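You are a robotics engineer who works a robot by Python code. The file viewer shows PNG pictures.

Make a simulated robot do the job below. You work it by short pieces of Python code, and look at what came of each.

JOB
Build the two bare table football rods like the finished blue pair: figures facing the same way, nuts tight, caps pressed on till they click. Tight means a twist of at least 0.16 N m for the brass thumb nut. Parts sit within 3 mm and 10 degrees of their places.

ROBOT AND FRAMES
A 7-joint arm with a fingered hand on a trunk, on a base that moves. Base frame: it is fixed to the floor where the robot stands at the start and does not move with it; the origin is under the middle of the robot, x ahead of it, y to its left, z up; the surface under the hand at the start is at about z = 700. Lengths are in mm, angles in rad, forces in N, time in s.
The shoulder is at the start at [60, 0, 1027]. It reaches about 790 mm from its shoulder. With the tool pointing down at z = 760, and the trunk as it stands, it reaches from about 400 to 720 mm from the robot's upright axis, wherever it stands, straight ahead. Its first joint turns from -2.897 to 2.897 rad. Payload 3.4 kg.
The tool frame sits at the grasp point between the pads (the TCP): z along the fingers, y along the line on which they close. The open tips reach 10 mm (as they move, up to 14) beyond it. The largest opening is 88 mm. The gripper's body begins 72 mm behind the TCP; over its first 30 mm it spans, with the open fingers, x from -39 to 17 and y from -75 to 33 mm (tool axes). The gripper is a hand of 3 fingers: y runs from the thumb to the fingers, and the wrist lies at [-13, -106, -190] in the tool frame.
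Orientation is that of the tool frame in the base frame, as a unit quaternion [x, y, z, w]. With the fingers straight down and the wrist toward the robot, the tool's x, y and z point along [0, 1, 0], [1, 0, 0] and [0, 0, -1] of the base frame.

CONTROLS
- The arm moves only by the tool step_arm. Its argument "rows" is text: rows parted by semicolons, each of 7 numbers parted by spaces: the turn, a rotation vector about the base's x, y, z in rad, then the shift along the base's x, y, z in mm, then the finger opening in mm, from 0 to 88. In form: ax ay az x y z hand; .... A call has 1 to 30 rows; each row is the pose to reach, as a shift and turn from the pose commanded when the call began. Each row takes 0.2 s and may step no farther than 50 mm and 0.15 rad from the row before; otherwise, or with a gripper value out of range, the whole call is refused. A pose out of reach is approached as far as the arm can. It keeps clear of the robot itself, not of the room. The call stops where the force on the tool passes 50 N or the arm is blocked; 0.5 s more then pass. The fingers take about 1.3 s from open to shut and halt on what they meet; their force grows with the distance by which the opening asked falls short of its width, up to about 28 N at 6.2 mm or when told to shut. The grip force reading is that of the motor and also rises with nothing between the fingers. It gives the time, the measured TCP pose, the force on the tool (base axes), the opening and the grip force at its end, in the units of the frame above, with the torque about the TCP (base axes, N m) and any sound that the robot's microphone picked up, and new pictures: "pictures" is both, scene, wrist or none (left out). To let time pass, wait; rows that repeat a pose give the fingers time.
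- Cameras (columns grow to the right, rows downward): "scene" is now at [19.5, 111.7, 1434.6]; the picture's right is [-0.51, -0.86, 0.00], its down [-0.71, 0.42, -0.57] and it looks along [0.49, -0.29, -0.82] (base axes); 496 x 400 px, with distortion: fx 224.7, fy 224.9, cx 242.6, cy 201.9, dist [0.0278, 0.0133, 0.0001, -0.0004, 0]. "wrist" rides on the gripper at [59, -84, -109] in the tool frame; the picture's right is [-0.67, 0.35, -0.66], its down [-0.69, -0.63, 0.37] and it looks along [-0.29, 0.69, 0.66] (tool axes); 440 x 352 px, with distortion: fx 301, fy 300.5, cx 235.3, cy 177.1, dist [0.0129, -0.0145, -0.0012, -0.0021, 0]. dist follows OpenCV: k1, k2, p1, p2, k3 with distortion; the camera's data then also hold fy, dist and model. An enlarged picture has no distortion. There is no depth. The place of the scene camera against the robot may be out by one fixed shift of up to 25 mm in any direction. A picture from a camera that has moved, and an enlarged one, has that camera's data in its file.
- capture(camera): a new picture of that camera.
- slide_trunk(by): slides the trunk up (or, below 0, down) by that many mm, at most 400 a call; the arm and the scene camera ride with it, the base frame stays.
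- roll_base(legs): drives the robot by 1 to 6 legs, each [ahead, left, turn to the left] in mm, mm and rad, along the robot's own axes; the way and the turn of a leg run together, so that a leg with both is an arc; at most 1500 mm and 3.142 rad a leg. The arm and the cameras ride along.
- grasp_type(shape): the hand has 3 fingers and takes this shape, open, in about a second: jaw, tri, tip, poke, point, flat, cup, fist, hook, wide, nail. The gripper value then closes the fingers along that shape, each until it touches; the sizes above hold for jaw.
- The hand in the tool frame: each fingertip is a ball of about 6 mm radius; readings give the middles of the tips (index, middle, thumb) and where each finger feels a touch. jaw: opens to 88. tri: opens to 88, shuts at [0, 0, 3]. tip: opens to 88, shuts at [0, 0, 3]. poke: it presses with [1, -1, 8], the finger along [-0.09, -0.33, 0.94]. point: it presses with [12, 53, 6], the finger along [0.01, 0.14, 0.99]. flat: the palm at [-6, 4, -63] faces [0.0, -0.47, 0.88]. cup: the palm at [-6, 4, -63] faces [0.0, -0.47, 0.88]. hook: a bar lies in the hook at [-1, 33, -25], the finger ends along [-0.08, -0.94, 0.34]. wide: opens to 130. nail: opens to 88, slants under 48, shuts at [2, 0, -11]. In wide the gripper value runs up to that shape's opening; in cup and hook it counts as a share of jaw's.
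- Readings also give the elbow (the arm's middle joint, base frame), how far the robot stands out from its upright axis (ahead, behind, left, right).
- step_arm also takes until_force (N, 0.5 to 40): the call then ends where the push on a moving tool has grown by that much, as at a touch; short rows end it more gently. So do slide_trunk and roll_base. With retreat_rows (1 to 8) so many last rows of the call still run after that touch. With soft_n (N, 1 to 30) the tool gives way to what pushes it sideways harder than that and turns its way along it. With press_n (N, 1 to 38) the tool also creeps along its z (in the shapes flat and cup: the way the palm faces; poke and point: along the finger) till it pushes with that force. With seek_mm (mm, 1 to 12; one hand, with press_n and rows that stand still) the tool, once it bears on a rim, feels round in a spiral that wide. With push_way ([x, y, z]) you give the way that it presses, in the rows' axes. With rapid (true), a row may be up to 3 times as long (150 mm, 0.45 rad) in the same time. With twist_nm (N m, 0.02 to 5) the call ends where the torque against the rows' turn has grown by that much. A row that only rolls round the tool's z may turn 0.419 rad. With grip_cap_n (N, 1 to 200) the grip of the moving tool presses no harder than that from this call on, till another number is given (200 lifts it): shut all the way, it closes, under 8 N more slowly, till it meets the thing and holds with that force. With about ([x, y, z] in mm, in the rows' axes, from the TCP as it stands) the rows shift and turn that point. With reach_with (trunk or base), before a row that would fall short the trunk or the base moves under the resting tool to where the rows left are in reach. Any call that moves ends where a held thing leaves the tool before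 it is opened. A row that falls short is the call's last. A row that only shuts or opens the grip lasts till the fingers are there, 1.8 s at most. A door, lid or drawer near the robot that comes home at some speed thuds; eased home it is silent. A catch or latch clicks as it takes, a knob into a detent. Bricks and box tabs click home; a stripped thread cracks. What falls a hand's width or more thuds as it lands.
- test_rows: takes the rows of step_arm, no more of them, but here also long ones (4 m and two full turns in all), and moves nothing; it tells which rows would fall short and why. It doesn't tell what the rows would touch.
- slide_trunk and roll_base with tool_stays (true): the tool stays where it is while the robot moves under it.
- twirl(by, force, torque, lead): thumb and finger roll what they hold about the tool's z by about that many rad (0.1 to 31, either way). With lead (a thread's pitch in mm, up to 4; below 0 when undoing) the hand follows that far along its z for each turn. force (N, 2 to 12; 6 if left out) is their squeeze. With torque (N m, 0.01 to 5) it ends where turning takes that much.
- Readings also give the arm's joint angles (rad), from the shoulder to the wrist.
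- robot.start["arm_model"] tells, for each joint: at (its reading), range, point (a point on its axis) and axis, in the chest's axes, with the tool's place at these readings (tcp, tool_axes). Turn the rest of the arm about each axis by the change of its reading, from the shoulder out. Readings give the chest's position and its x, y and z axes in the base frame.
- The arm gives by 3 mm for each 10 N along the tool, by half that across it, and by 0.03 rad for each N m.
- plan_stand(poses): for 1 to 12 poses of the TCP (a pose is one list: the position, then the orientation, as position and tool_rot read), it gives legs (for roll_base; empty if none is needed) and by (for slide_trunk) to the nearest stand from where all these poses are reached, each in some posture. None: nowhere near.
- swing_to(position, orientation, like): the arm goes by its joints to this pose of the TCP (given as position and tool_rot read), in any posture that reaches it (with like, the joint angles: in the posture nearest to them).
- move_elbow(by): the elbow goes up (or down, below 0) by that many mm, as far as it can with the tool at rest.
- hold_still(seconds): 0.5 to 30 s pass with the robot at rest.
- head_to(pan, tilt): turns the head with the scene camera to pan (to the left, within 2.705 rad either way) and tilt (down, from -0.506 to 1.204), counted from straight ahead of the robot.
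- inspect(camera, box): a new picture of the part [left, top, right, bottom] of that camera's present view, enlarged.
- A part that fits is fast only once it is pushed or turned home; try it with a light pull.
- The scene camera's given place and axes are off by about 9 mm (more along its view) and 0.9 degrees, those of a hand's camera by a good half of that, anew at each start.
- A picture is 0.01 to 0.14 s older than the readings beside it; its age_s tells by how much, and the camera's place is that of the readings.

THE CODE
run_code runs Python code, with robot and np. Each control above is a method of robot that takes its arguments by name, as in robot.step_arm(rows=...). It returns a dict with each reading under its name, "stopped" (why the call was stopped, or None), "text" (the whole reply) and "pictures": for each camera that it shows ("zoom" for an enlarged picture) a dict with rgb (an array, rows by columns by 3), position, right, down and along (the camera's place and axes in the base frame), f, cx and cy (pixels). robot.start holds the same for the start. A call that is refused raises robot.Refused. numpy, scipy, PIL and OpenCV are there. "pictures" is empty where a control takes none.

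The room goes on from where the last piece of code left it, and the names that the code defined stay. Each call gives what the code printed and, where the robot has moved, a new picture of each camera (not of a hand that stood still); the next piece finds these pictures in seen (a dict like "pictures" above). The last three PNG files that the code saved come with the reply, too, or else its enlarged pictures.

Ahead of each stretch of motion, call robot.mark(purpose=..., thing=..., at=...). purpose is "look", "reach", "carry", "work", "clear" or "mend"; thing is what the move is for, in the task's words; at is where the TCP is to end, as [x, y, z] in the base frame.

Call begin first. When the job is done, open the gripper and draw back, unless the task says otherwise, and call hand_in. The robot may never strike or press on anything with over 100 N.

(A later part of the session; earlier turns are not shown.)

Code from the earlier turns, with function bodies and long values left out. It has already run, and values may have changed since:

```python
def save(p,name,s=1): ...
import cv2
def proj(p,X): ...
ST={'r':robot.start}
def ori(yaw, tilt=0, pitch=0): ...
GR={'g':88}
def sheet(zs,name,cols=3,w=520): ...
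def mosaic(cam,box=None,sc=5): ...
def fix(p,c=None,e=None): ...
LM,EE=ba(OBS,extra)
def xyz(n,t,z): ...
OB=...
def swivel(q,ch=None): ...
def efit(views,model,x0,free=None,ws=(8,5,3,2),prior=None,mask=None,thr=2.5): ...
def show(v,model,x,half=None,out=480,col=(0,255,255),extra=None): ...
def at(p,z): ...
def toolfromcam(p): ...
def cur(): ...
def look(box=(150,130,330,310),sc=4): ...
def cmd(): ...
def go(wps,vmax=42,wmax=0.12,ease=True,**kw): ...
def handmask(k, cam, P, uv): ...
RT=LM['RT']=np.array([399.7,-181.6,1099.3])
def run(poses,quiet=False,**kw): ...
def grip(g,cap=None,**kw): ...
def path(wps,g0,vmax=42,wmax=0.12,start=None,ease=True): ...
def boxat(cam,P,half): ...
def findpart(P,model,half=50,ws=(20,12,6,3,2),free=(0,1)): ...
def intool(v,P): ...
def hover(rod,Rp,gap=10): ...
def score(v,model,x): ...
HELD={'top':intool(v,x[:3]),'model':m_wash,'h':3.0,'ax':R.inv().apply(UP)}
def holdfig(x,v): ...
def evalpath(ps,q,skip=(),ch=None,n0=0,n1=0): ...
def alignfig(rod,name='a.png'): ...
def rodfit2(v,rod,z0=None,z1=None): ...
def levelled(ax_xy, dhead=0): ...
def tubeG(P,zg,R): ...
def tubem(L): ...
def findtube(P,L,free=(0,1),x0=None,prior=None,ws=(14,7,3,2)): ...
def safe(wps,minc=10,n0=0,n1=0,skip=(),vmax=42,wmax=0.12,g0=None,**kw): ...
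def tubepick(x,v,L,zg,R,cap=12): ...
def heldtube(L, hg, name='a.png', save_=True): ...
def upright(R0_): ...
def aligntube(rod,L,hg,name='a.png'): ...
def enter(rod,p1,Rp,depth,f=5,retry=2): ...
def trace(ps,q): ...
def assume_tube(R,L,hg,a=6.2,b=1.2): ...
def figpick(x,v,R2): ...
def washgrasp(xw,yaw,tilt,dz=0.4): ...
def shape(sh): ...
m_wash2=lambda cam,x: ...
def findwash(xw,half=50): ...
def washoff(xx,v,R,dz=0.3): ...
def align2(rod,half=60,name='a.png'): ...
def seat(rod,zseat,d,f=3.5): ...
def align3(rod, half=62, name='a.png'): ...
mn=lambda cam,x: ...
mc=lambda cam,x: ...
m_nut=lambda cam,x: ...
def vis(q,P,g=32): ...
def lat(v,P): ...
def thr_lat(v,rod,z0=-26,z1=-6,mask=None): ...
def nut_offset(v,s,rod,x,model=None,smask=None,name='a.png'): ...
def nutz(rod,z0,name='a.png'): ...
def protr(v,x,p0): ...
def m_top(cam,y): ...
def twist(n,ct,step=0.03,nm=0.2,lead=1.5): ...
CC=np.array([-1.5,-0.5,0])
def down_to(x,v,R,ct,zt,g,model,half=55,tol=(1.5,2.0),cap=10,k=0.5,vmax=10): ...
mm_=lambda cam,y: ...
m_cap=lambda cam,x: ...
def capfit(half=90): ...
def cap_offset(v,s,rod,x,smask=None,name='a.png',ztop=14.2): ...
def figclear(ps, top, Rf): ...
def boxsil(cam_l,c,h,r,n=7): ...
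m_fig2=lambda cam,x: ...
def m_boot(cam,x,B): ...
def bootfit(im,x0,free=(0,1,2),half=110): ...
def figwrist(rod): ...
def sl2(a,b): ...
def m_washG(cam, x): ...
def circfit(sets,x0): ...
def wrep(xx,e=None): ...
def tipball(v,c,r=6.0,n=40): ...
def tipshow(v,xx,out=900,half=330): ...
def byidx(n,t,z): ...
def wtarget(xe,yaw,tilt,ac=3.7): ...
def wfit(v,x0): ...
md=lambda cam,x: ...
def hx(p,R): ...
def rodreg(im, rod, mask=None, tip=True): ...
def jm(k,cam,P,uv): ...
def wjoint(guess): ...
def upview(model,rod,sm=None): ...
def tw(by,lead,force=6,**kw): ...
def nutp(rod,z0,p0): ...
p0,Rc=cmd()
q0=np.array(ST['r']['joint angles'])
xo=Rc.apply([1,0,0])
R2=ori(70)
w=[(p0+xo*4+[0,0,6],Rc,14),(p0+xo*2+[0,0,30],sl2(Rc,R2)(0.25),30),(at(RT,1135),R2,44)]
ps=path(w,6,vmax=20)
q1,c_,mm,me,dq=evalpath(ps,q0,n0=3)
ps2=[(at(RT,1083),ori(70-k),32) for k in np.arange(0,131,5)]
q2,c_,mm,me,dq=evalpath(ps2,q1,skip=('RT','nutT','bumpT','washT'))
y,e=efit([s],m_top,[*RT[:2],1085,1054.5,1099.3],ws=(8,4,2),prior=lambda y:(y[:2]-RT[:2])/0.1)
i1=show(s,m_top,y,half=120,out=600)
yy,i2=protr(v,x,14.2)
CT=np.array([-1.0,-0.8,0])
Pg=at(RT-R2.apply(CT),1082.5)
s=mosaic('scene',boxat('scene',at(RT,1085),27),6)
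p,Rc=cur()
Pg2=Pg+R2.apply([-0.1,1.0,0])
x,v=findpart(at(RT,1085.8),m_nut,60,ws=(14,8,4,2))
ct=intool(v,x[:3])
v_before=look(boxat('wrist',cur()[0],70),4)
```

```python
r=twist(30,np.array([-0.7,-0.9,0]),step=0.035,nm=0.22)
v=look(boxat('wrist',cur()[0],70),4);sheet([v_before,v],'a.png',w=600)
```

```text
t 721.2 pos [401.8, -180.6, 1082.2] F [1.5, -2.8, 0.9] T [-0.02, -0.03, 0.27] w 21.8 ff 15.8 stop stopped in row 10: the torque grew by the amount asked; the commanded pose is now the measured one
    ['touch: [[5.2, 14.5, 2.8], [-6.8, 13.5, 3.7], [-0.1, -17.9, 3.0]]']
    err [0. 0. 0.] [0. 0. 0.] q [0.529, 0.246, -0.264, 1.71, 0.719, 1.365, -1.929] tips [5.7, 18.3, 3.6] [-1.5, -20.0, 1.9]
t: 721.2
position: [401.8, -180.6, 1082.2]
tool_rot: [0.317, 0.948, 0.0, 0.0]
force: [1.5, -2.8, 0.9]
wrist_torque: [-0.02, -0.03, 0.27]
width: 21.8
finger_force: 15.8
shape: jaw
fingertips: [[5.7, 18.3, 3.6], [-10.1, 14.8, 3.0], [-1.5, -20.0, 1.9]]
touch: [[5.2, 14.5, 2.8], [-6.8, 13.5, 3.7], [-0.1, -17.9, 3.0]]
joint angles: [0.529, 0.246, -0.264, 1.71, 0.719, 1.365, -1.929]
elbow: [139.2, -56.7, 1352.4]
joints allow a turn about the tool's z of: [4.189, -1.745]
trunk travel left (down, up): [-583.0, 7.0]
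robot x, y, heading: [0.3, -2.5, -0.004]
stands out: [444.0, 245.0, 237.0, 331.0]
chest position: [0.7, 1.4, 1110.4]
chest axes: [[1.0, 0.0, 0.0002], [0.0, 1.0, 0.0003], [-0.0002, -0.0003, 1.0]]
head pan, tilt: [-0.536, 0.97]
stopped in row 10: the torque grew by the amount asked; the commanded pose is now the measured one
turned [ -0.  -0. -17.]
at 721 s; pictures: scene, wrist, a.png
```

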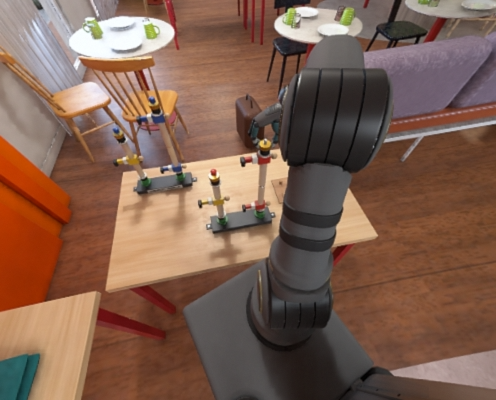

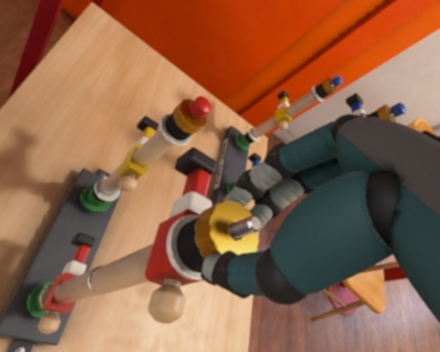

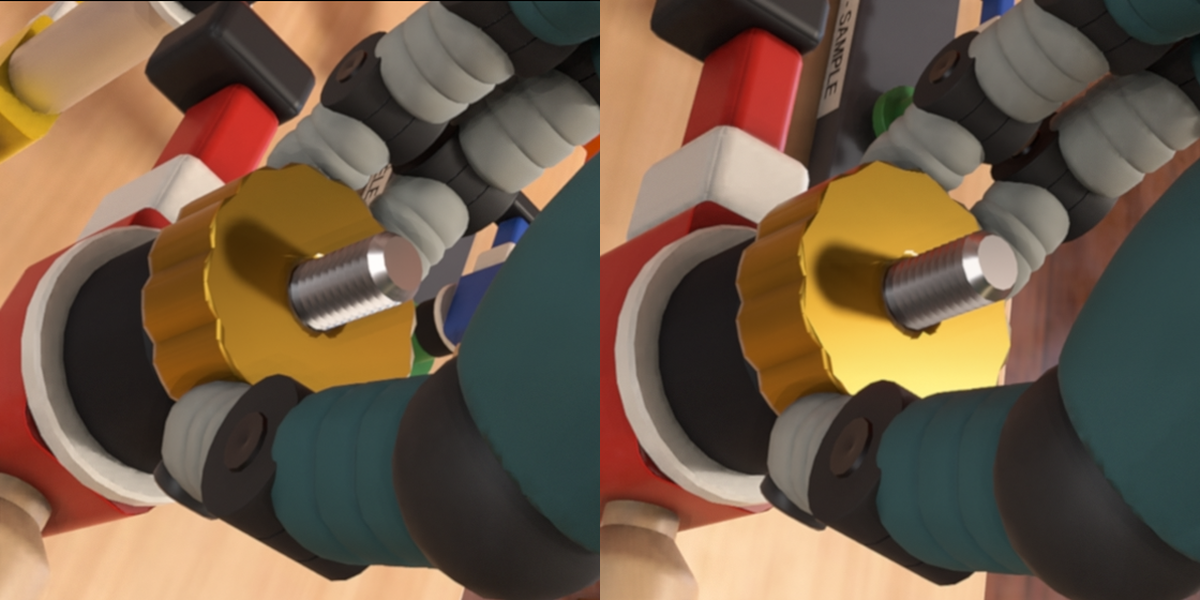

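```python
p0,Rc=cmd()
robot.mark(purpose='clear',thing='brass thumb nut on the tall rod',at=[float(v_) for v_ in p0+[0,0,45]])
r=grip(46)
p0,Rc=cmd();q0=np.array(ST['r']['joint angles']);LM['cap2']=np.array([367.7,-315.3,713.0])
for y1 in (0,15,30,45,60):
    R1=ori(y1);P1=at(LM['cap2']-R1.apply(CC),711.5);sl=sl2(Rc,R1)
    w=[(p0+[0,0,28],Rc,46),(xyz(445,-75,1130),sl(0.1),44),(xyz(460,-175,1070),sl(0.4),40),(xyz(455,-195,900),sl(0.8),34),(at(P1,780),R1,32),(at(P1,745),R1,32),(P1,R1,32)]
    ps=path(w,46);q1,c_,mm,me,dq=evalpath(ps,q0,n0=3)
    print('pick',y1,len(ps),c_,'m %.2f e %.1f dq %.2f sw %.0f'%(mm,me,dq,swivel(q1)),q1.round(2).tolist())
    if mm<0.08 or c_<15: continue
    for y2 in (15,35,55):
        R2=ori(y2);P2=at(RT,RT[2]+25);s2=sl2(R1,R2)
        w=[(P1+[0,0,50],R1,0),(xyz(455,-185,960),s2(0.25),0),(xyz(452,-135,1120),s2(0.7),0),(P2+xyz(4,-32,14),s2(0.92),0),(P2,R2,0)]
        ps=path(w,18,start=(P1,R1));ps=[(a,b,18) for a,b,c_ in ps];q2,c_,mm,me,dq=evalpath(ps,q1,n1=3)
        print('    place',y2,len(ps),c_,'m %.2f e %.1f dq %.2f sw %.0f'%(mm,me,dq,swivel(q2)),q2.round(2).tolist(),'vis',vis(q2,at(RT,1105)))
```

```text
t 722.7 pos [400.7, -180.9, 1081.5] F [0.1, -0.2, 1.2] T [-0.02, -0.03, -0.04] w 46.1 ff 0.1 stop None
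    ['mean force: [0.57, -0.78, 0.14]']
    err [-1.2  0.4  0.1] [ 0.  -0.  -0.4] q [0.527, 0.243, -0.264, 1.716, 0.721, 1.361, -1.925] tips [4.8, 29.1, 2.8] [0.2, -29.7, 3.1]
pick 0 17 46.0 m 0.44 e 0.0 dq 0.16 sw 7 [0.91, 1.16, -0.12, 1.66, 1.73, 0.62, -2.56]
    place 15 16 42.0 m 0.46 e 0.0 dq 0.13 sw -1 [0.43, -0.06, -0.3, 1.92, 0.63, 0.99, -1.28] vis (12, 6)
    place 35 16 39.6 m 0.46 e 0.0 dq 0.13 sw 2 [0.49, 0.08, -0.29, 1.77, 0.7, 1.25, -1.61] vis (1, 6)
    place 55 16 38.5 m 0.46 e 0.0 dq 0.14 sw 4 [0.54, 0.23, -0.26, 1.6, 0.69, 1.49, -1.88] vis (-3, 6)
pick 15 17 45.1 m 0.48 e 0.0 dq 0.11 sw 9 [0.92, 1.21, -0.14, 1.53, 1.42, 0.74, -2.48]
    place 15 16 41.7 m 0.53 e 0.0 dq 0.12 sw -1 [0.43, -0.06, -0.31, 1.92, 0.63, 0.99, -1.28] vis (12, 6)
    place 35 16 39.4 m 0.53 e 0.0 dq 0.12 sw 2 [0.49, 0.08, -0.3, 1.77, 0.7, 1.25, -1.61] vis (1, 6)
    place 55 16 38.2 m 0.44 e 0.0 dq 0.12 sw 4 [0.53, 0.23, -0.27, 1.6, 0.69, 1.49, -1.88] vis (-4, 6)
pick 30 17 44.4 m 0.43 e 0.0 dq 0.13 sw 11 [0.91, 1.27, -0.18, 1.37, 1.2, 0.89, -2.46]
    place 15 16 41.4 m 0.55 e 0.0 dq 0.13 sw -1 [0.43, -0.06, -0.31, 1.92, 0.63, 0.99, -1.28] vis (12, 6)
    place 35 16 39.2 m 0.55 e 0.0 dq 0.12 sw 2 [0.49, 0.08, -0.3, 1.77, 0.7, 1.25, -1.61] vis (1, 6)
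    place 55 16 38.1 m 0.40 e 0.0 dq 0.12 sw 4 [0.53, 0.23, -0.27, 1.6, 0.69, 1.49, -1.88] vis (-4, 6)
pick 45 17 41.1 m 0.38 e 0.0 dq 0.14 sw 12 [0.9, 1.35, -0.2, 1.2, 1.02, 1.04, -2.48]
    place 15 16 41.2 m 0.52 e 0.0 dq 0.16 sw -1 [0.43, -0.06, -0.3, 1.92, 0.63, 0.99, -1.28] vis (12, 6)
    place 35 16 39.1 m 0.52 e 0.0 dq 0.12 sw 2 [0.49, 0.08, -0.3, 1.77, 0.7, 1.25, -1.61] vis (1, 6)
    place 55 16 38.0 m 0.36 e 0.0 dq 0.12 sw 4 [0.53, 0.23, -0.27, 1.6, 0.7, 1.49, -1.88] vis (-4, 6)
pick 60 17 38.7 m 0.33 e 0.0 dq 0.15 sw 13 [0.88, 1.43, -0.21, 1.01, 0.87, 1.2, -2.53]
    place 15 16 41.0 m 0.47 e 0.0 dq 0.17 sw -1 [0.44, -0.06, -0.3, 1.92, 0.63, 0.99, -1.28] vis (12, 6)
    place 35 16 38.9 m 0.45 e 0.0 dq 0.14 sw 2 [0.49, 0.08, -0.3, 1.77, 0.7, 1.25, -1.61] vis (1, 6)
    place 55 16 38.0 m 0.31 e 0.0 dq 0.13 sw 4 [0.53, 0.23, -0.27, 1.6, 0.7, 1.49, -1.88] vis (-4, 6)
at 723 s; pictures: scene, wrist
```

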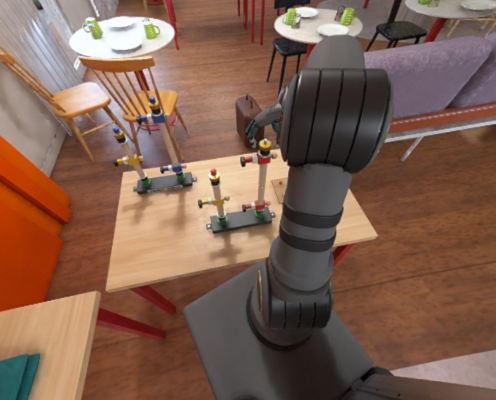

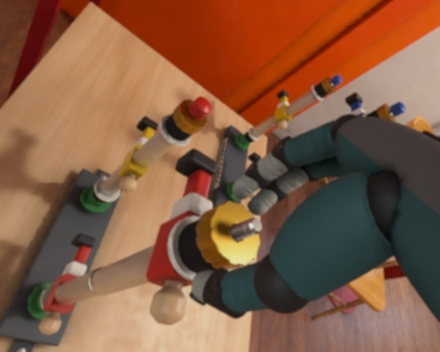

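```python
R1=ori(45);P1=at(LM['cap2']-R1.apply(CC),711.5);sl=sl2(Rc,R1)
robot.mark(purpose='reach',thing='red end cap',at=[float(v_) for v_ in P1])
w=[(p0+[0,0,28],Rc,46),(xyz(445,-75,1130),sl(0.1),44),(xyz(460,-175,1070),sl(0.4),40),(xyz(455,-195,900),sl(0.8),34),(at(P1,785),R1,32),(at(P1,742),R1,32)]
r=safe(w,n0=3)
x,v=findpart(LM['cap2'],m_cap,50,ws=(20,10,5,2));print(intool(v,x[:3]))
save(show(v,m_cap,x,out=600,half=200),'a.png')
```

```text
plan: rows 16 clear 44.9 margin 0.38 err 0.0 dq 0.14 sw 12 [0.88, 1.25, -0.21, 1.29, 1.01, 1.06, -2.47]
t 726.4 pos [364.4, -313.6, 741.7] F [-0.1, 0.1, -0.1] T [0.01, -0.02, -0.03] w 31.4 ff 0.0 stop None
    err [-2.8  1.1 -0.2] [-0.   0.4 -0.1] q [0.885, 1.23, -0.202, 1.312, 1.002, 1.051, -2.471] tips [5.2, 20.9, 2.9] [-0.5, -22.0, 3.2]
found [ 368.9 -314.9  713. ] shift [1.2 0.4 0. ] (0.25, 104, 138)
[-5.8  1.5 28.9]
at 726 s; pictures: scene, wrist, a.png
```

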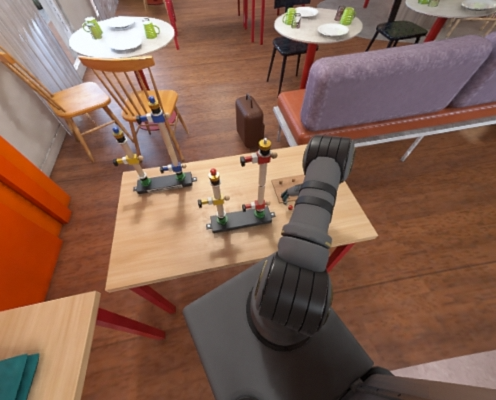

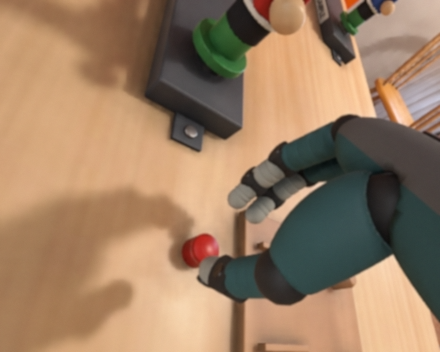

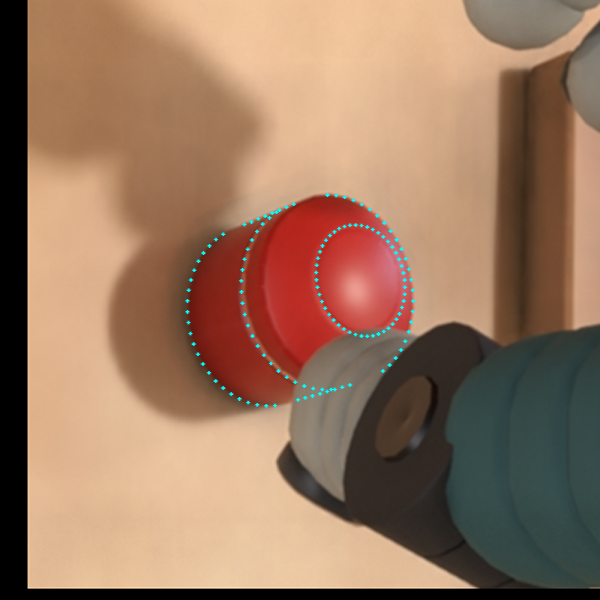

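```python
x,v,ok=down_to(x,v,R1,CC,711.8,32,m_cap,k=0.3)
print(ST['r']['fingertips'])
vh=look(boxat('wrist',x[:3],55));pw,Rw=toolfromcam(vh);P0=pw+Rw.apply([-1.3,-0.8,-1])
xh,e=efit([vh],m_cap,[*P0,0,0],ws=(10,5,2),mask=handmask,prior=lambda x:(x[:3]-P0)/1.0);print(xh[:3],np.degrees(xh[3:]),e,intool(vh,xh[:3]))
save(show(vh,m_cap,xh,out=600,half=160),'a.png')
```

```text
t 727.7 pos [369.9, -316.9, 712.6] F [0.5, -0.1, 0.2] T [0.02, 0.02, 0.01] w 31.4 ff 0.1 stop None
    err [-0.3 -0.8  0.3] [-0.   0.3 -0.1] q [0.895, 1.347, -0.188, 1.189, 1.002, 1.042, -2.456] tips [5.2, 20.9, 2.9] [-0.5, -22.0, 3.2]
found [ 368.8 -314.4  713. ] shift [-0.1  0.5  0. ] (0.28, 126, 138)
in tool [ 1.5 -0.7 -1.5]
t 728.9 pos [368.3, -313.5, 710.6] F [-0.5, -0.3, -0.4] T [0.04, 0.0, -0.01] w 31.4 ff 0.0 stop None
    err [-0.4  0.3 -0.5] [-0.   0.3 -0.2] q [0.895, 1.339, -0.185, 1.211, 1.005, 1.031, -2.468] tips [5.2, 20.9, 2.9] [-0.5, -22.0, 3.2]
t 730.3 pos [368.3, -313.4, 710.6] F [-1.1, 0.0, -0.4] T [-0.01, -0.04, 0.02] w 11.4 ff 7.6 stop None
    ['mean force: [-0.01, -0.19, -0.09]', 'touch: [[3.7, 6.2, 2.8], [-7.3, 7.2, 2.4], [-0.9, -8.8, 2.6]]']
    err [-0.4  0.3 -0.5] [-0.   0.3 -0.1] q [0.895, 1.337, -0.185, 1.213, 1.005, 1.031, -2.47] tips [5.1, 8.7, 3.1] [0.2, -12.6, 2.3]
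[[5.1, 8.7, 3.1], [-8.9, 12.4, 2.7], [0.2, -12.6, 2.3]]
[ 368.2 -313.6  712.4] [-9.6  1.8] (0.26, 35, 144) [-0.8 -0.2 -0.4]
at 730 s; pictures: scene, wrist, a.png
```

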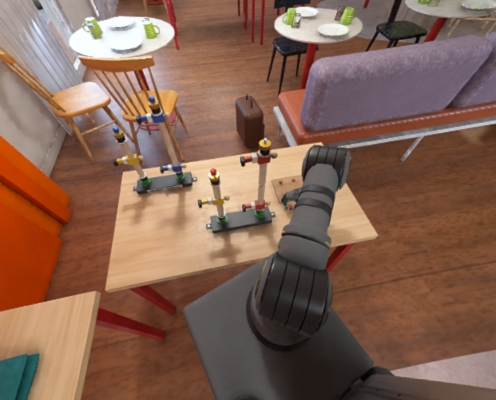

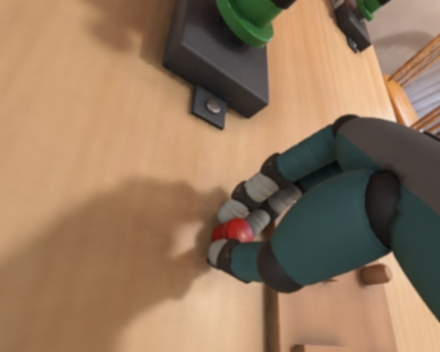

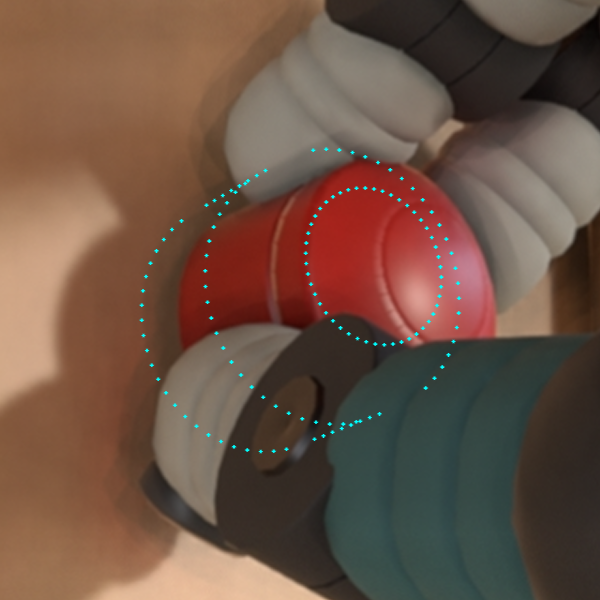

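```python
def capfit2(v,top0,tilts=((0,0),)):
    pw,Rw=toolfromcam(v);best=[]
    for dx in (-1.5,0,1.5):
        for dz in (-1.5,0,1.5):
            for tl in tilts:
                P0=pw+Rw.apply(np.array(top0)+[dx,0,dz]);a=Rw.apply([np.tan(np.radians(tl[0])),np.tan(np.radians(tl[1])),-1]);Pm=pw+Rw.apply(top0)
                x,e=efit([v],m_cap,[*P0,a[0]/a[2],a[1]/a[2]],ws=(8,4,2),mask=handmask,prior=lambda x:(x[:3]-Pm)/2.0);best.append((score(v,m_cap,x),x,e))
    best.sort(key=lambda o:-o[0])
    for b in best[:3]: a=Rw.inv().apply([b[1][3],b[1][4],1]);print(round(b[0],1),intool(v,b[1][:3]),'tilt in tool',np.degrees(a[:2]/-a[2]),b[2])
    return best[0][1]
xh=capfit2(vh,[-2.5,-0.5,-2.5],((0,0),(-8,0),(-8,6),(0,8)))
save(show(vh,m_cap,xh,out=600,half=160),'a.png')
```

```text
5.1 [-4.   0.8 -2.2] tilt in tool [-1.   1.6] (0.22, 63, 144)
5.1 [-4.1  0.9 -2. ] tilt in tool [-1.3  1.6] (0.19, 63, 144)
5.1 [-4.   0.9 -2.2] tilt in tool [-1.2  1.7] (0.25, 61, 144)
at 730 s; pictures: a.png
```

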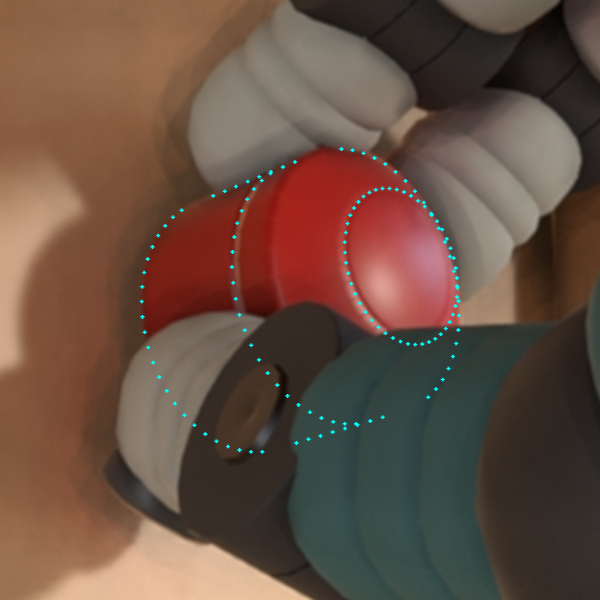

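```python
HELD.clear();HELD.update(top=np.array([-3.6,0.3,-2.5]),ax=np.array([0,0,-1.]),h=12.7,model=m_cap)
P1=cmd()[0];R2=ori(40);P2=hover(RT,R2,11);s2=sl2(R1,R2)
robot.mark(purpose='carry',thing='red end cap onto the tall rod',at=[float(v_) for v_ in hover(RT,R2,-10)])
w=[(P1+[0,0,50],R1,0),(xyz(455,-185,960),s2(0.25),0),(xyz(452,-135,1120),s2(0.7),0),(P2+xyz(4,-32,16),s2(0.92),0),(P2,R2,0)]
r=safe(w,n0=2,n1=3,g0=18)
v=look(boxat('wrist',cur()[0]-[0,0,15],90),4);s=mosaic('scene',boxat('scene',cur()[0]-[0,0,12],27),6)
x=capfit2(v,HELD['top'])
sheet([show(v,m_cap,x,out=780,half=300,extra=np.array([RT])),show(s,m_cap,x,out=780,half=130,extra=np.array([RT]))],'a.png',w=780)
```

```text
plan: rows 16 clear 35.7 margin 0.49 err 0.0 dq 0.12 sw 2 [0.51, 0.1, -0.27, 1.76, 0.7, 1.29, -1.68]
t 734.0 pos [396.2, -177.5, 1122.2] F [0.1, 1.4, 0.2] T [0.04, 0.01, -0.02] w 9.5 ff 9.9 stop None
    ['touch: [[2.6, 4.8, 3.7], [-8.6, 7.5, 1.2], [0.0, -7.4, 2.2]]']
    err [-0.3  1.4  1.6] [-0.3 -0.   0.1] q [0.51, 0.103, -0.276, 1.754, 0.698, 1.293, -1.682] tips [4.2, 7.9, 3.4] [0.7, -12.7, 2.1]
5.8 [-4.3  0.6 -2.8] tilt in tool [3.  1.3] (0.14, 51, 144)
5.8 [-4.2  0.6 -2.9] tilt in tool [3.3 1.8] (0.15, 51, 144)
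5.8 [-4.2  0.6 -2.9] tilt in tool [3.1 1.9] (0.14, 51, 144)
at 734 s; pictures: scene, wrist, a.png
```

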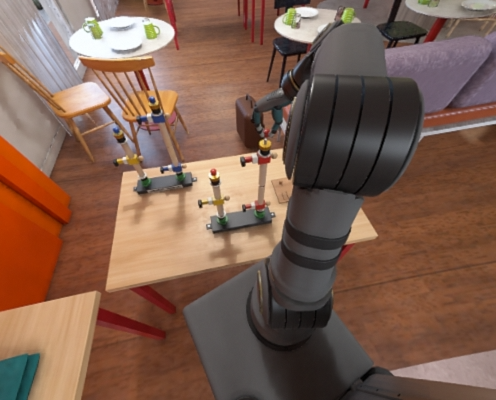

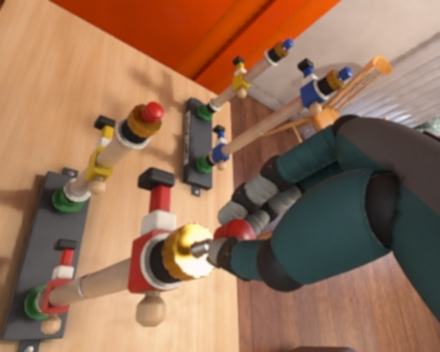

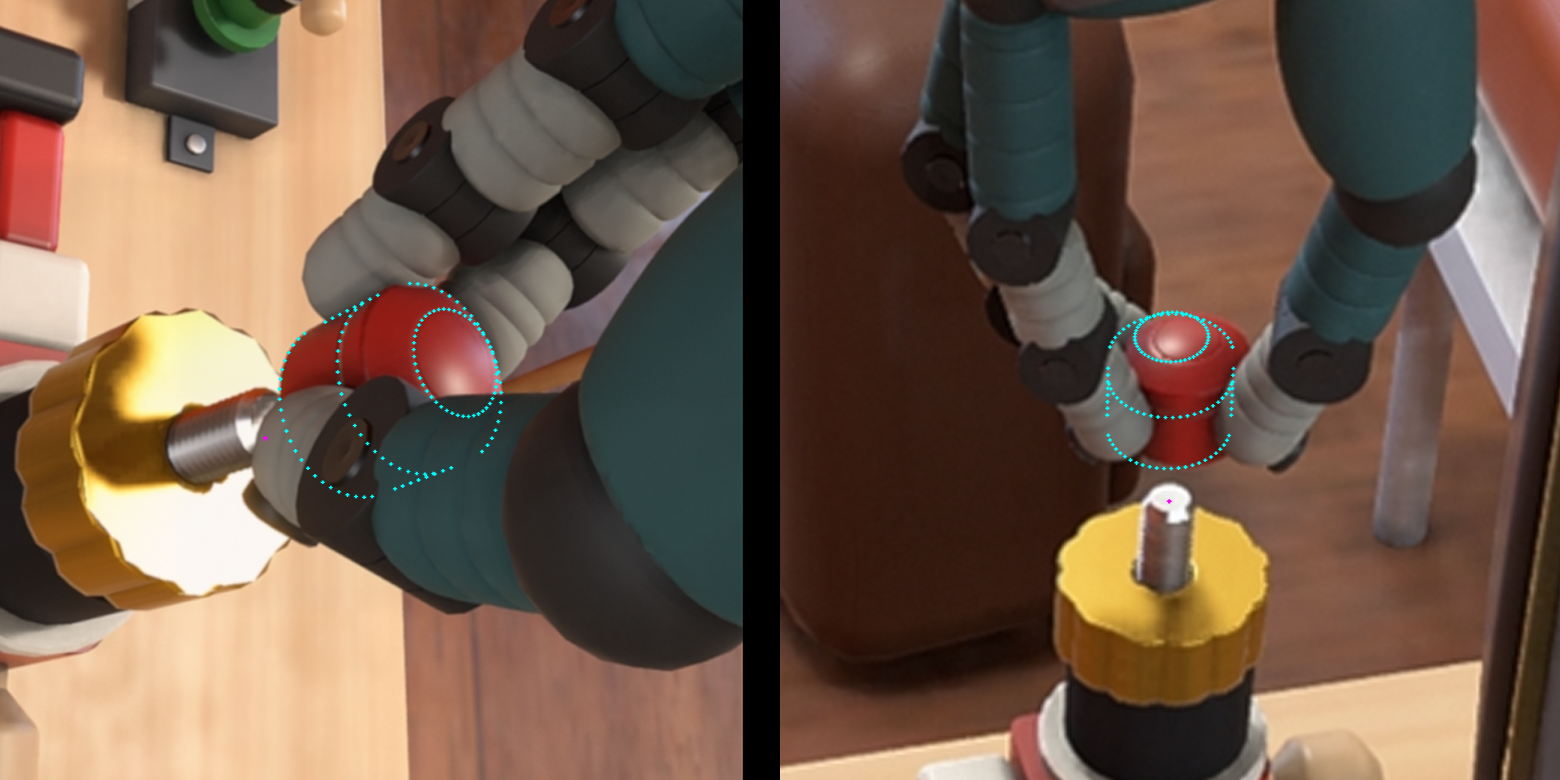

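```python
d=cap_offset(v,s,RT,x)
save(v,'b.png');save(s,'c.png',2)
```

```text
wrist: rod [1.3 3. ] (0.26, 52, 66) bottom-rod -1.19 [-0.  1.] arm [-0.   0.7 12.6] wrist+known [ 1.3  0.2 12.7] tracking [-0.3  1.4  1.6]
scene: rod [0.  0.5] (0.27, 64, 66) part [1.] (0.64, 23, 29) bottom-rod 1.87 [0.6 0.8] two views [ 4.4 -1. ]
at 734 s; pictures: a.png, b.png, c.png
```

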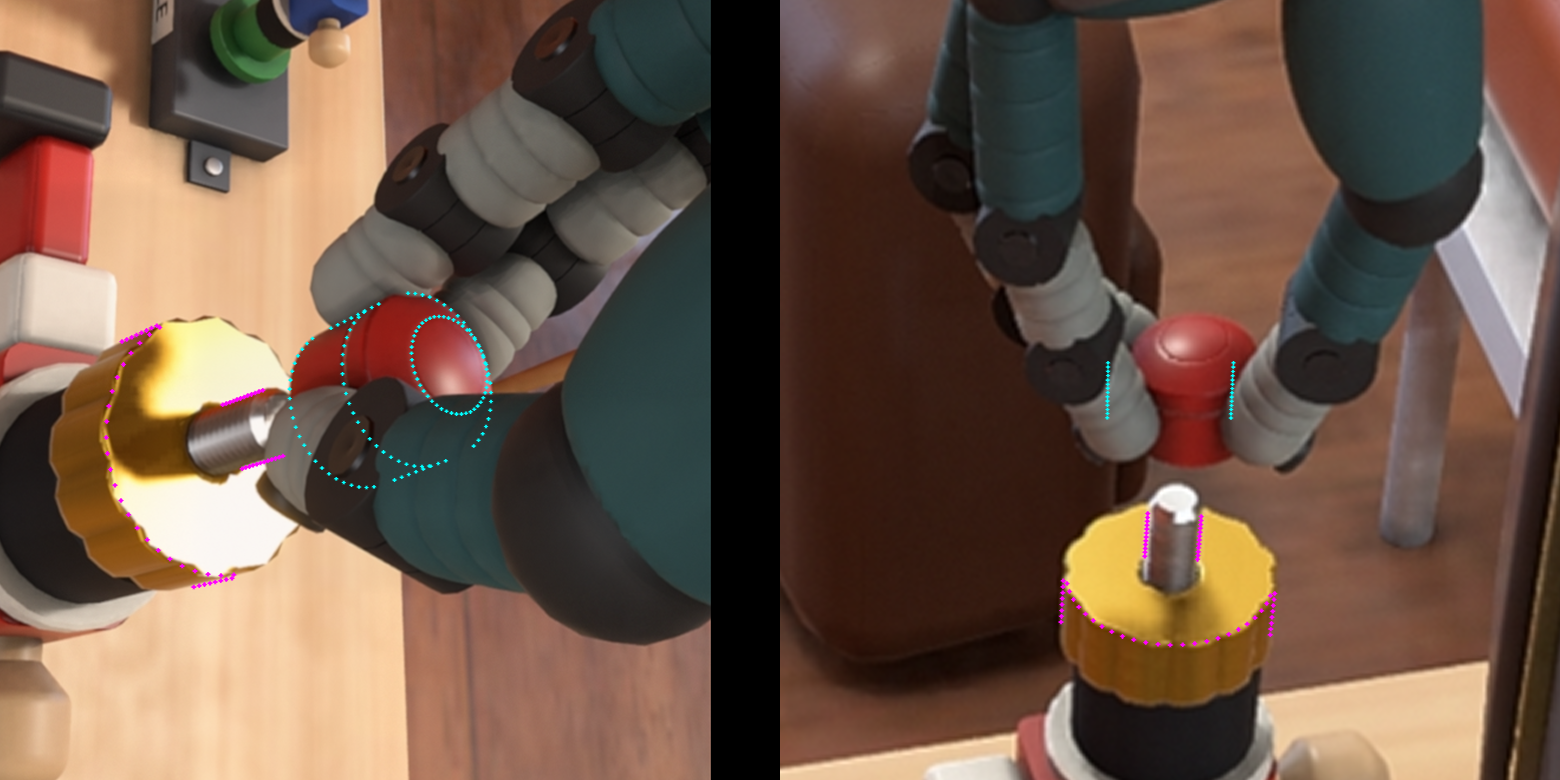

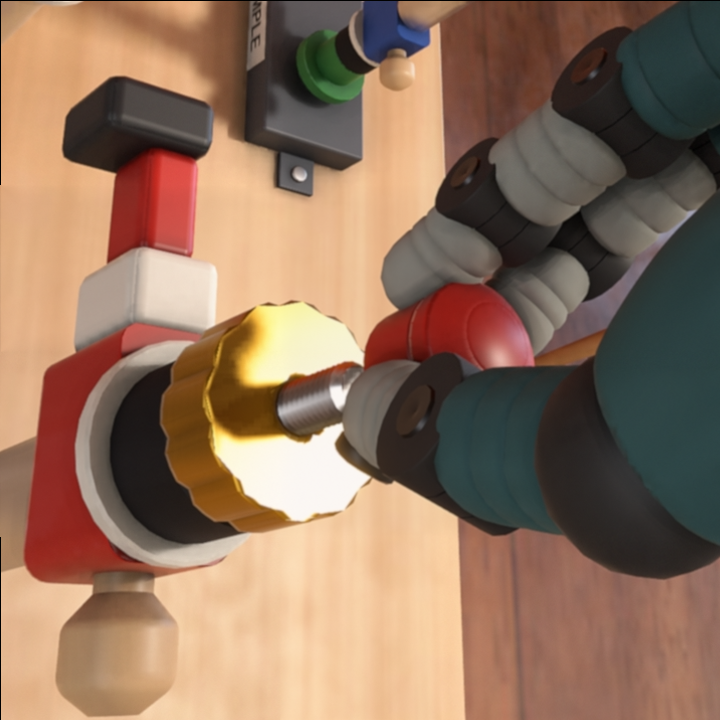

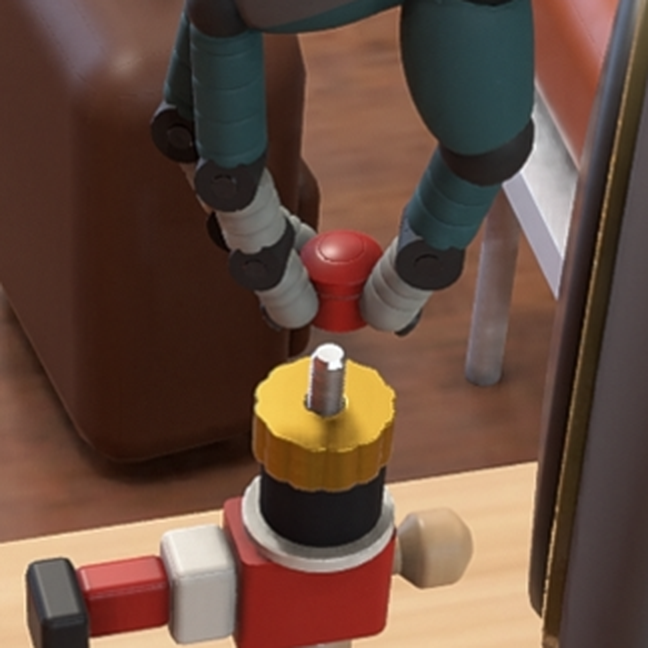

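```python
def red_center(s,rod,rows_z):
    cam=fix(s);im=np.asarray(s['rgb']).astype(float)
    m=(im[...,0]>1.9*im[...,1])&(im[...,0]>95)&(im[...,0]>1.9*im[...,2])
    ls=lat(s,rod);out=[]
    for z in rows_z:
        ks=np.arange(-14,14.01,0.05)
        P=np.array([np.r_[rod[:2]+k*ls,z] for k in ks]);uv=proj(cam,P)
        val=cv2.remap(m.astype(np.float32),uv[:,0].astype(np.float32)[None],uv[:,1].astype(np.float32)[None],cv2.INTER_LINEAR)[0]
        i=np.where(val>0.5)[0]
        if len(i): out.append((z,ks[i[0]],ks[i[-1]],(ks[i[0]]+ks[i[-1]])/2,ks[i[-1]]-ks[i[0]]))
    return np.array(out)
np.set_printoptions(precision=2,suppress=True)
print(red_center(s,RT,np.arange(1100,1138,1.5)))
print(lat(s,RT),lat(v,RT))
```

```text
[[1106.     -4.35    1.25   -1.55    5.6 ]
 [1107.5    -6.95    1.7    -2.62    8.65]
 [1109.     -5.15    1.8    -1.67    6.95]
 [1110.5    -4.6     1.85   -1.37    6.45]
 [1112.     -4.5     1.95   -1.27    6.45]
 [1113.5    -4.35    1.55   -1.4     5.9 ]
 [1115.     -4.4     1.75   -1.32    6.15]
 [1116.5    -4.2     1.8    -1.2     6.  ]
 [1118.     -4.5     2.8    -0.85    7.3 ]
 [1119.5    -6.      4.6    -0.7    10.6 ]
 [1121.     -6.4     5.95   -0.22   12.35]
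 [1122.5    -6.7     6.55   -0.07   13.25]
 [1124.     -7.45    7.     -0.22   14.45]
 [1125.5    -8.6     6.25   -1.17   14.85]
 [1127.     -9.35   -1.3    -5.32    8.05]
 [1128.5    -8.85    5.45   -1.7    14.3 ]
 [1130.     -7.85    4.45   -1.7    12.3 ]
 [1131.5    -6.      2.3    -1.85    8.3 ]]
[0.6 0.8] [-0.04  1.  ]
at 734 s; pictures: none, as the robot has not moved
```

```python
p0,R0=cur();pc,Rc=cmd()
tgt=pc+np.array([1.2,1.2,-8.5])
robot.mark(purpose='carry',thing='red cap onto the tall rod',at=[float(a) for a in (p0+[1.2,1.2,-20])])
r=run([(pc+(tgt-pc)*f,Rc,0) for f in (0.45,0.85,1.0)])
print(cur()[0]-p0)
v=look(boxat('wrist',cur()[0]-[0,0,15],90),4);s=mosaic('scene',boxat('scene',cur()[0]-[0,0,12],41),6)
x=capfit2(v,[-4.2,0.6,-2.9])
d=cap_offset(v,s,RT,x)
print(red_center(s,RT,np.arange(1098,1128,1.5)))
save(s,'c.png',2)
```

```text
t 735.2 pos [397.5, -177.6, 1114.1] F [-0.5, 0.5, -1.0] T [0.0, -0.01, -0.02] w 9.5 ff 9.7 stop None
    ['touch: [[2.7, 5.0, 2.9], [-8.2, 7.4, 2.0], [0.1, -8.2, 1.8]]']
    err [-1.19  0.66  1.63] [-0.34  0.04  0.12] q [0.508, 0.106, -0.274, 1.777, 0.703, 1.274, -1.698] tips [4.2, 7.9, 3.4] [0.7, -12.7, 2.1]
[ 0.29  0.42 -8.42]
6.5 [-4.18  0.5  -3.04] tilt in tool [3.44 1.91] (0.12, 50, 144)
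6.5 [-4.29  0.66 -2.85] tilt in tool [3.34 1.86] (0.17, 49, 144)
6.4 [-4.32  0.64 -2.84] tilt in tool [3.24 1.65] (0.17, 49, 144)
wrist: rod [0.95 1.13] (0.31, 44, 66) bottom-rod 0.09 [-0.03  1.  ] arm [0.2  0.95 4.18] wrist+known [0.38 1.06 4.25] tracking [-1.19  0.66  1.63]
scene: rod [0.06 0.58] (0.43, 64, 66) part [1.7] (0.41, 24, 29) bottom-rod 2.71 [0.6 0.8] two views [4.2  0.22]
[[1098.     -4.15    2.85   -0.65    7.  ]
 [1099.5    -5.4     2.95   -1.22    8.35]
 [1101.     -4.75    3.05   -0.85    7.8 ]
 [1102.5    -4.25    2.7    -0.77    6.95]
 [1104.     -3.3     2.8    -0.25    6.1 ]
 [1105.5    -3.2     2.7    -0.25    5.9 ]
 [1107.     -3.8     2.6    -0.6     6.4 ]
 [1108.5    -3.85    3.05   -0.4     6.9 ]
 [1110.     -4.2     4.95    0.38    9.15]
 [1111.5    -4.95    6.7     0.88   11.65]
 [1113.     -5.4     7.25    0.93   12.65]
 [1114.5    -5.65    8.2     1.28   13.85]
 [1116.     -6.75    8.7     0.98   15.45]
 [1117.5    -8.2     8.8     0.3    17.  ]
 [1119.     -8.25   -0.15   -4.2     8.1 ]
 [1120.5    -7.6     6.35   -0.62   13.95]
 [1122.     -6.15    5.2    -0.47   11.35]
 [1123.5    -2.85    2.25   -0.3     5.1 ]]
at 735 s; pictures: scene, wrist, a.png, c.png
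```

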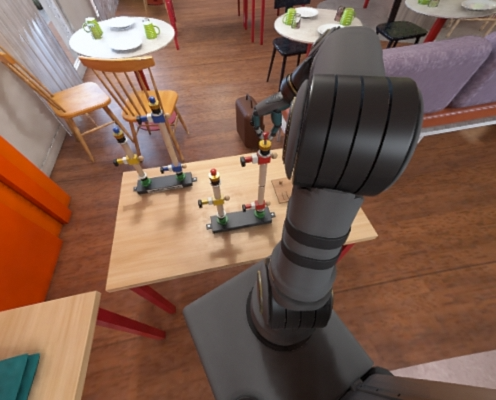

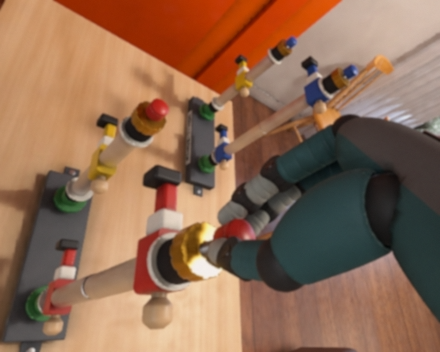

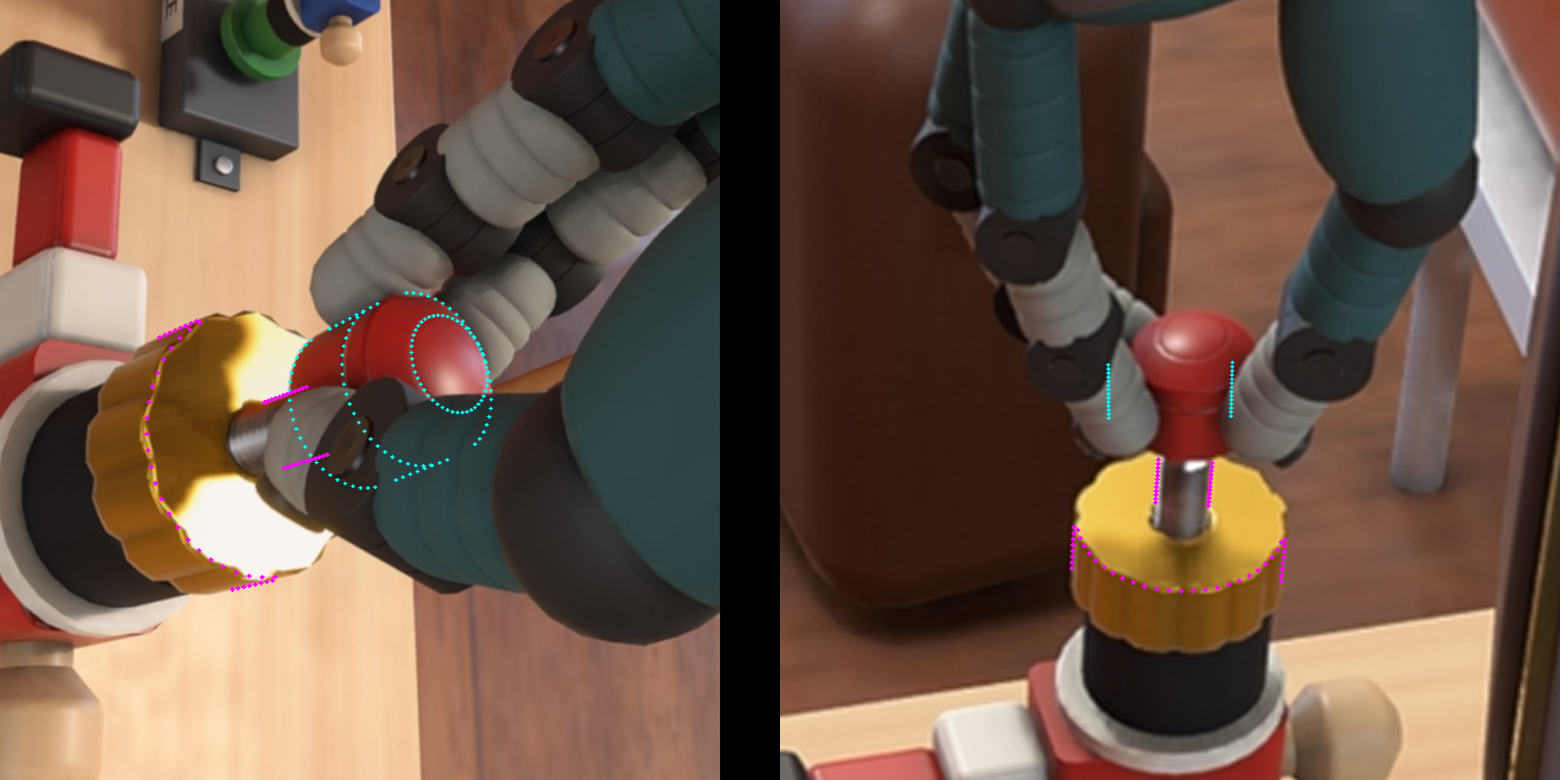

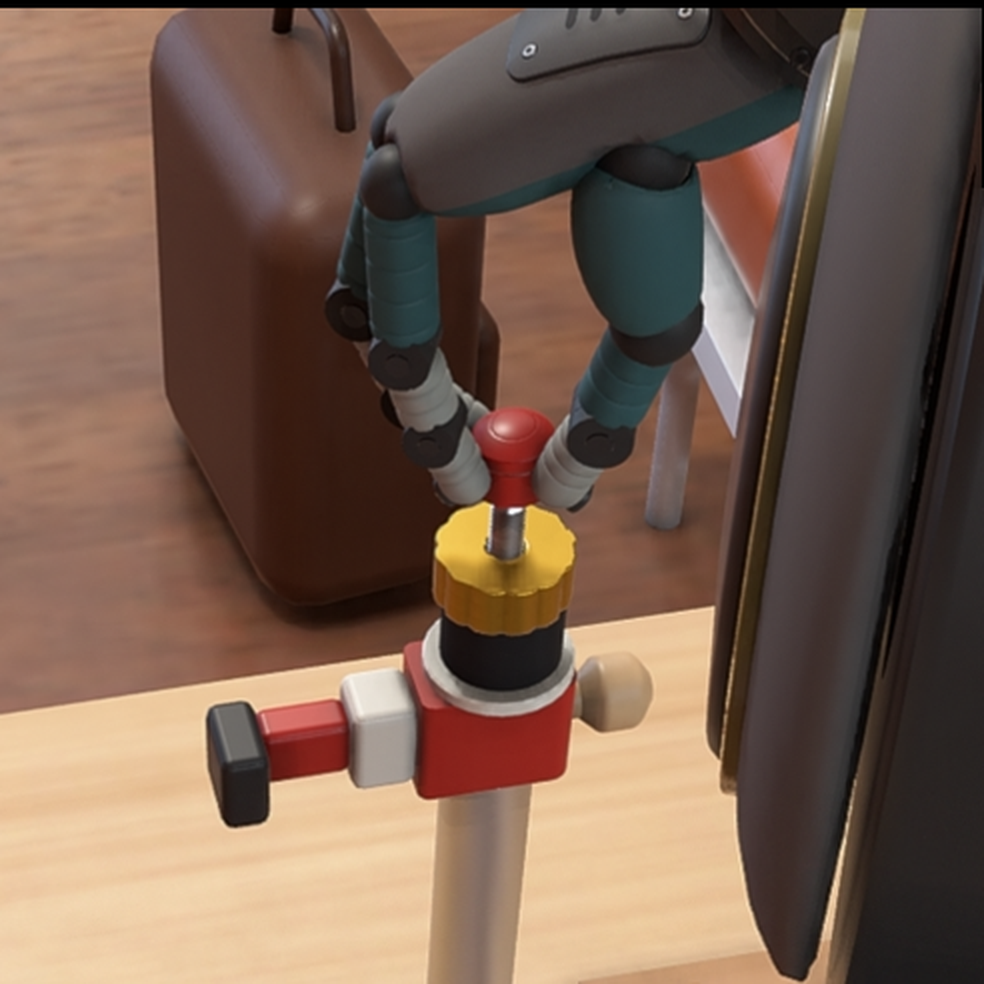

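```python
p0,R0=cur();pc,Rc=cmd()
ps=[(pc+[0.6*min(1,k/1.5),0.0,-1.5*k],Rc,0) for k in range(1,10)]
r=run(ps,until_force=4)
print(cur()[0]-p0, r.get('sound'), r['text'][-300:])
v=look(boxat('wrist',cur()[0]-[0,0,15],90),4);s=mosaic('scene',boxat('scene',cur()[0]-[0,0,12],41),6)
x=capfit2(v,[-4.2,0.6,-2.9])
d=cap_offset(v,s,RT,x)
print(red_center(s,RT,np.arange(1088,1118,1.5)))
```

```text
t 737.3 pos [398.2, -177.8, 1100.8] F [-0.8, -1.0, 1.1] T [0.0, -0.02, -0.01] w 9.5 ff 10.4 stop None
    ['touch: [[2.3, 5.0, 3.2], [-8.3, 6.8, 2.0], [0.0, -9.2, 1.9]]']
    err [-1.07  0.83  1.86] [-0.29  0.    0.01] q [0.508, 0.119, -0.272, 1.806, 0.716, 1.243, -1.726] tips [4.2, 7.9, 3.4] [0.7, -12.7, 2.1]
[  0.72   0.17 -13.27] None  tool's z of: [3.84, -1.571]
trunk travel left (down, up): [-583.0, 7.0]
robot x, y, heading: [0.3, -2.5, -0.004]
stands out: [442.0, 245.0, 237.0, 310.0]
chest position: [-1.0, -0.0, 1109.1]
chest axes: [[1.0, 0.0, 0.0006], [0.0, 1.0, -0.0001], [-0.0006, 0.0001, 1.0]]
head pan, tilt: [-0.536, 0.97]
5.4 [-4.06  0.04 -3.65] tilt in tool [3.15 1.58] (0.2, 53, 144)
5.4 [-4.01 -0.01 -3.72] tilt in tool [3.24 1.66] (0.16, 52, 144)
5.4 [-4.04  0.05 -3.66] tilt in tool [3.15 1.57] (0.18, 50, 144)
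wrist: rod [1.49 1.19] (0.16, 35, 66) bottom-rod 0.00 [-0.03  1.  ] arm [ 0.91  1.22 -9.1 ] wrist+known [ 0.7   1.51 -8.38] tracking [-1.07  0.83  1.86]
scene: rod [0.18 1.44] (0.49, 59, 66) part [1.72] (0.43, 24, 29) bottom-rod 3.16 [0.6 0.8] two views [5.07 0.13]
[[1088.     -3.25    2.1    -0.57    5.35]
 [1089.5    -3.15    2.6    -0.27    5.75]
 [1091.     -2.6     2.7     0.05    5.3 ]
 [1092.5    -2.5     2.4    -0.05    4.9 ]
 [1094.     -2.85    2.65   -0.1     5.5 ]
 [1095.5    -3.2     3.05   -0.07    6.25]
 [1097.     -3.55    4.45    0.45    8.  ]
 [1098.5    -4.6     6.25    0.83   10.85]
 [1100.     -5.05    7.65    1.3    12.7 ]
 [1101.5    -5.4     8.6     1.6    14.  ]
 [1103.     -6.05    9.      1.48   15.05]
 [1104.5    -7.4     9.25    0.93   16.65]
 [1106.     -8.15    0.15   -4.      8.3 ]
 [1107.5    -7.6     7.05   -0.27   14.65]
 [1109.     -6.3     6.35    0.03   12.65]
 [1110.5    -4.45    5.2     0.38    9.65]]
at 737 s; pictures: scene, wrist, a.png
```

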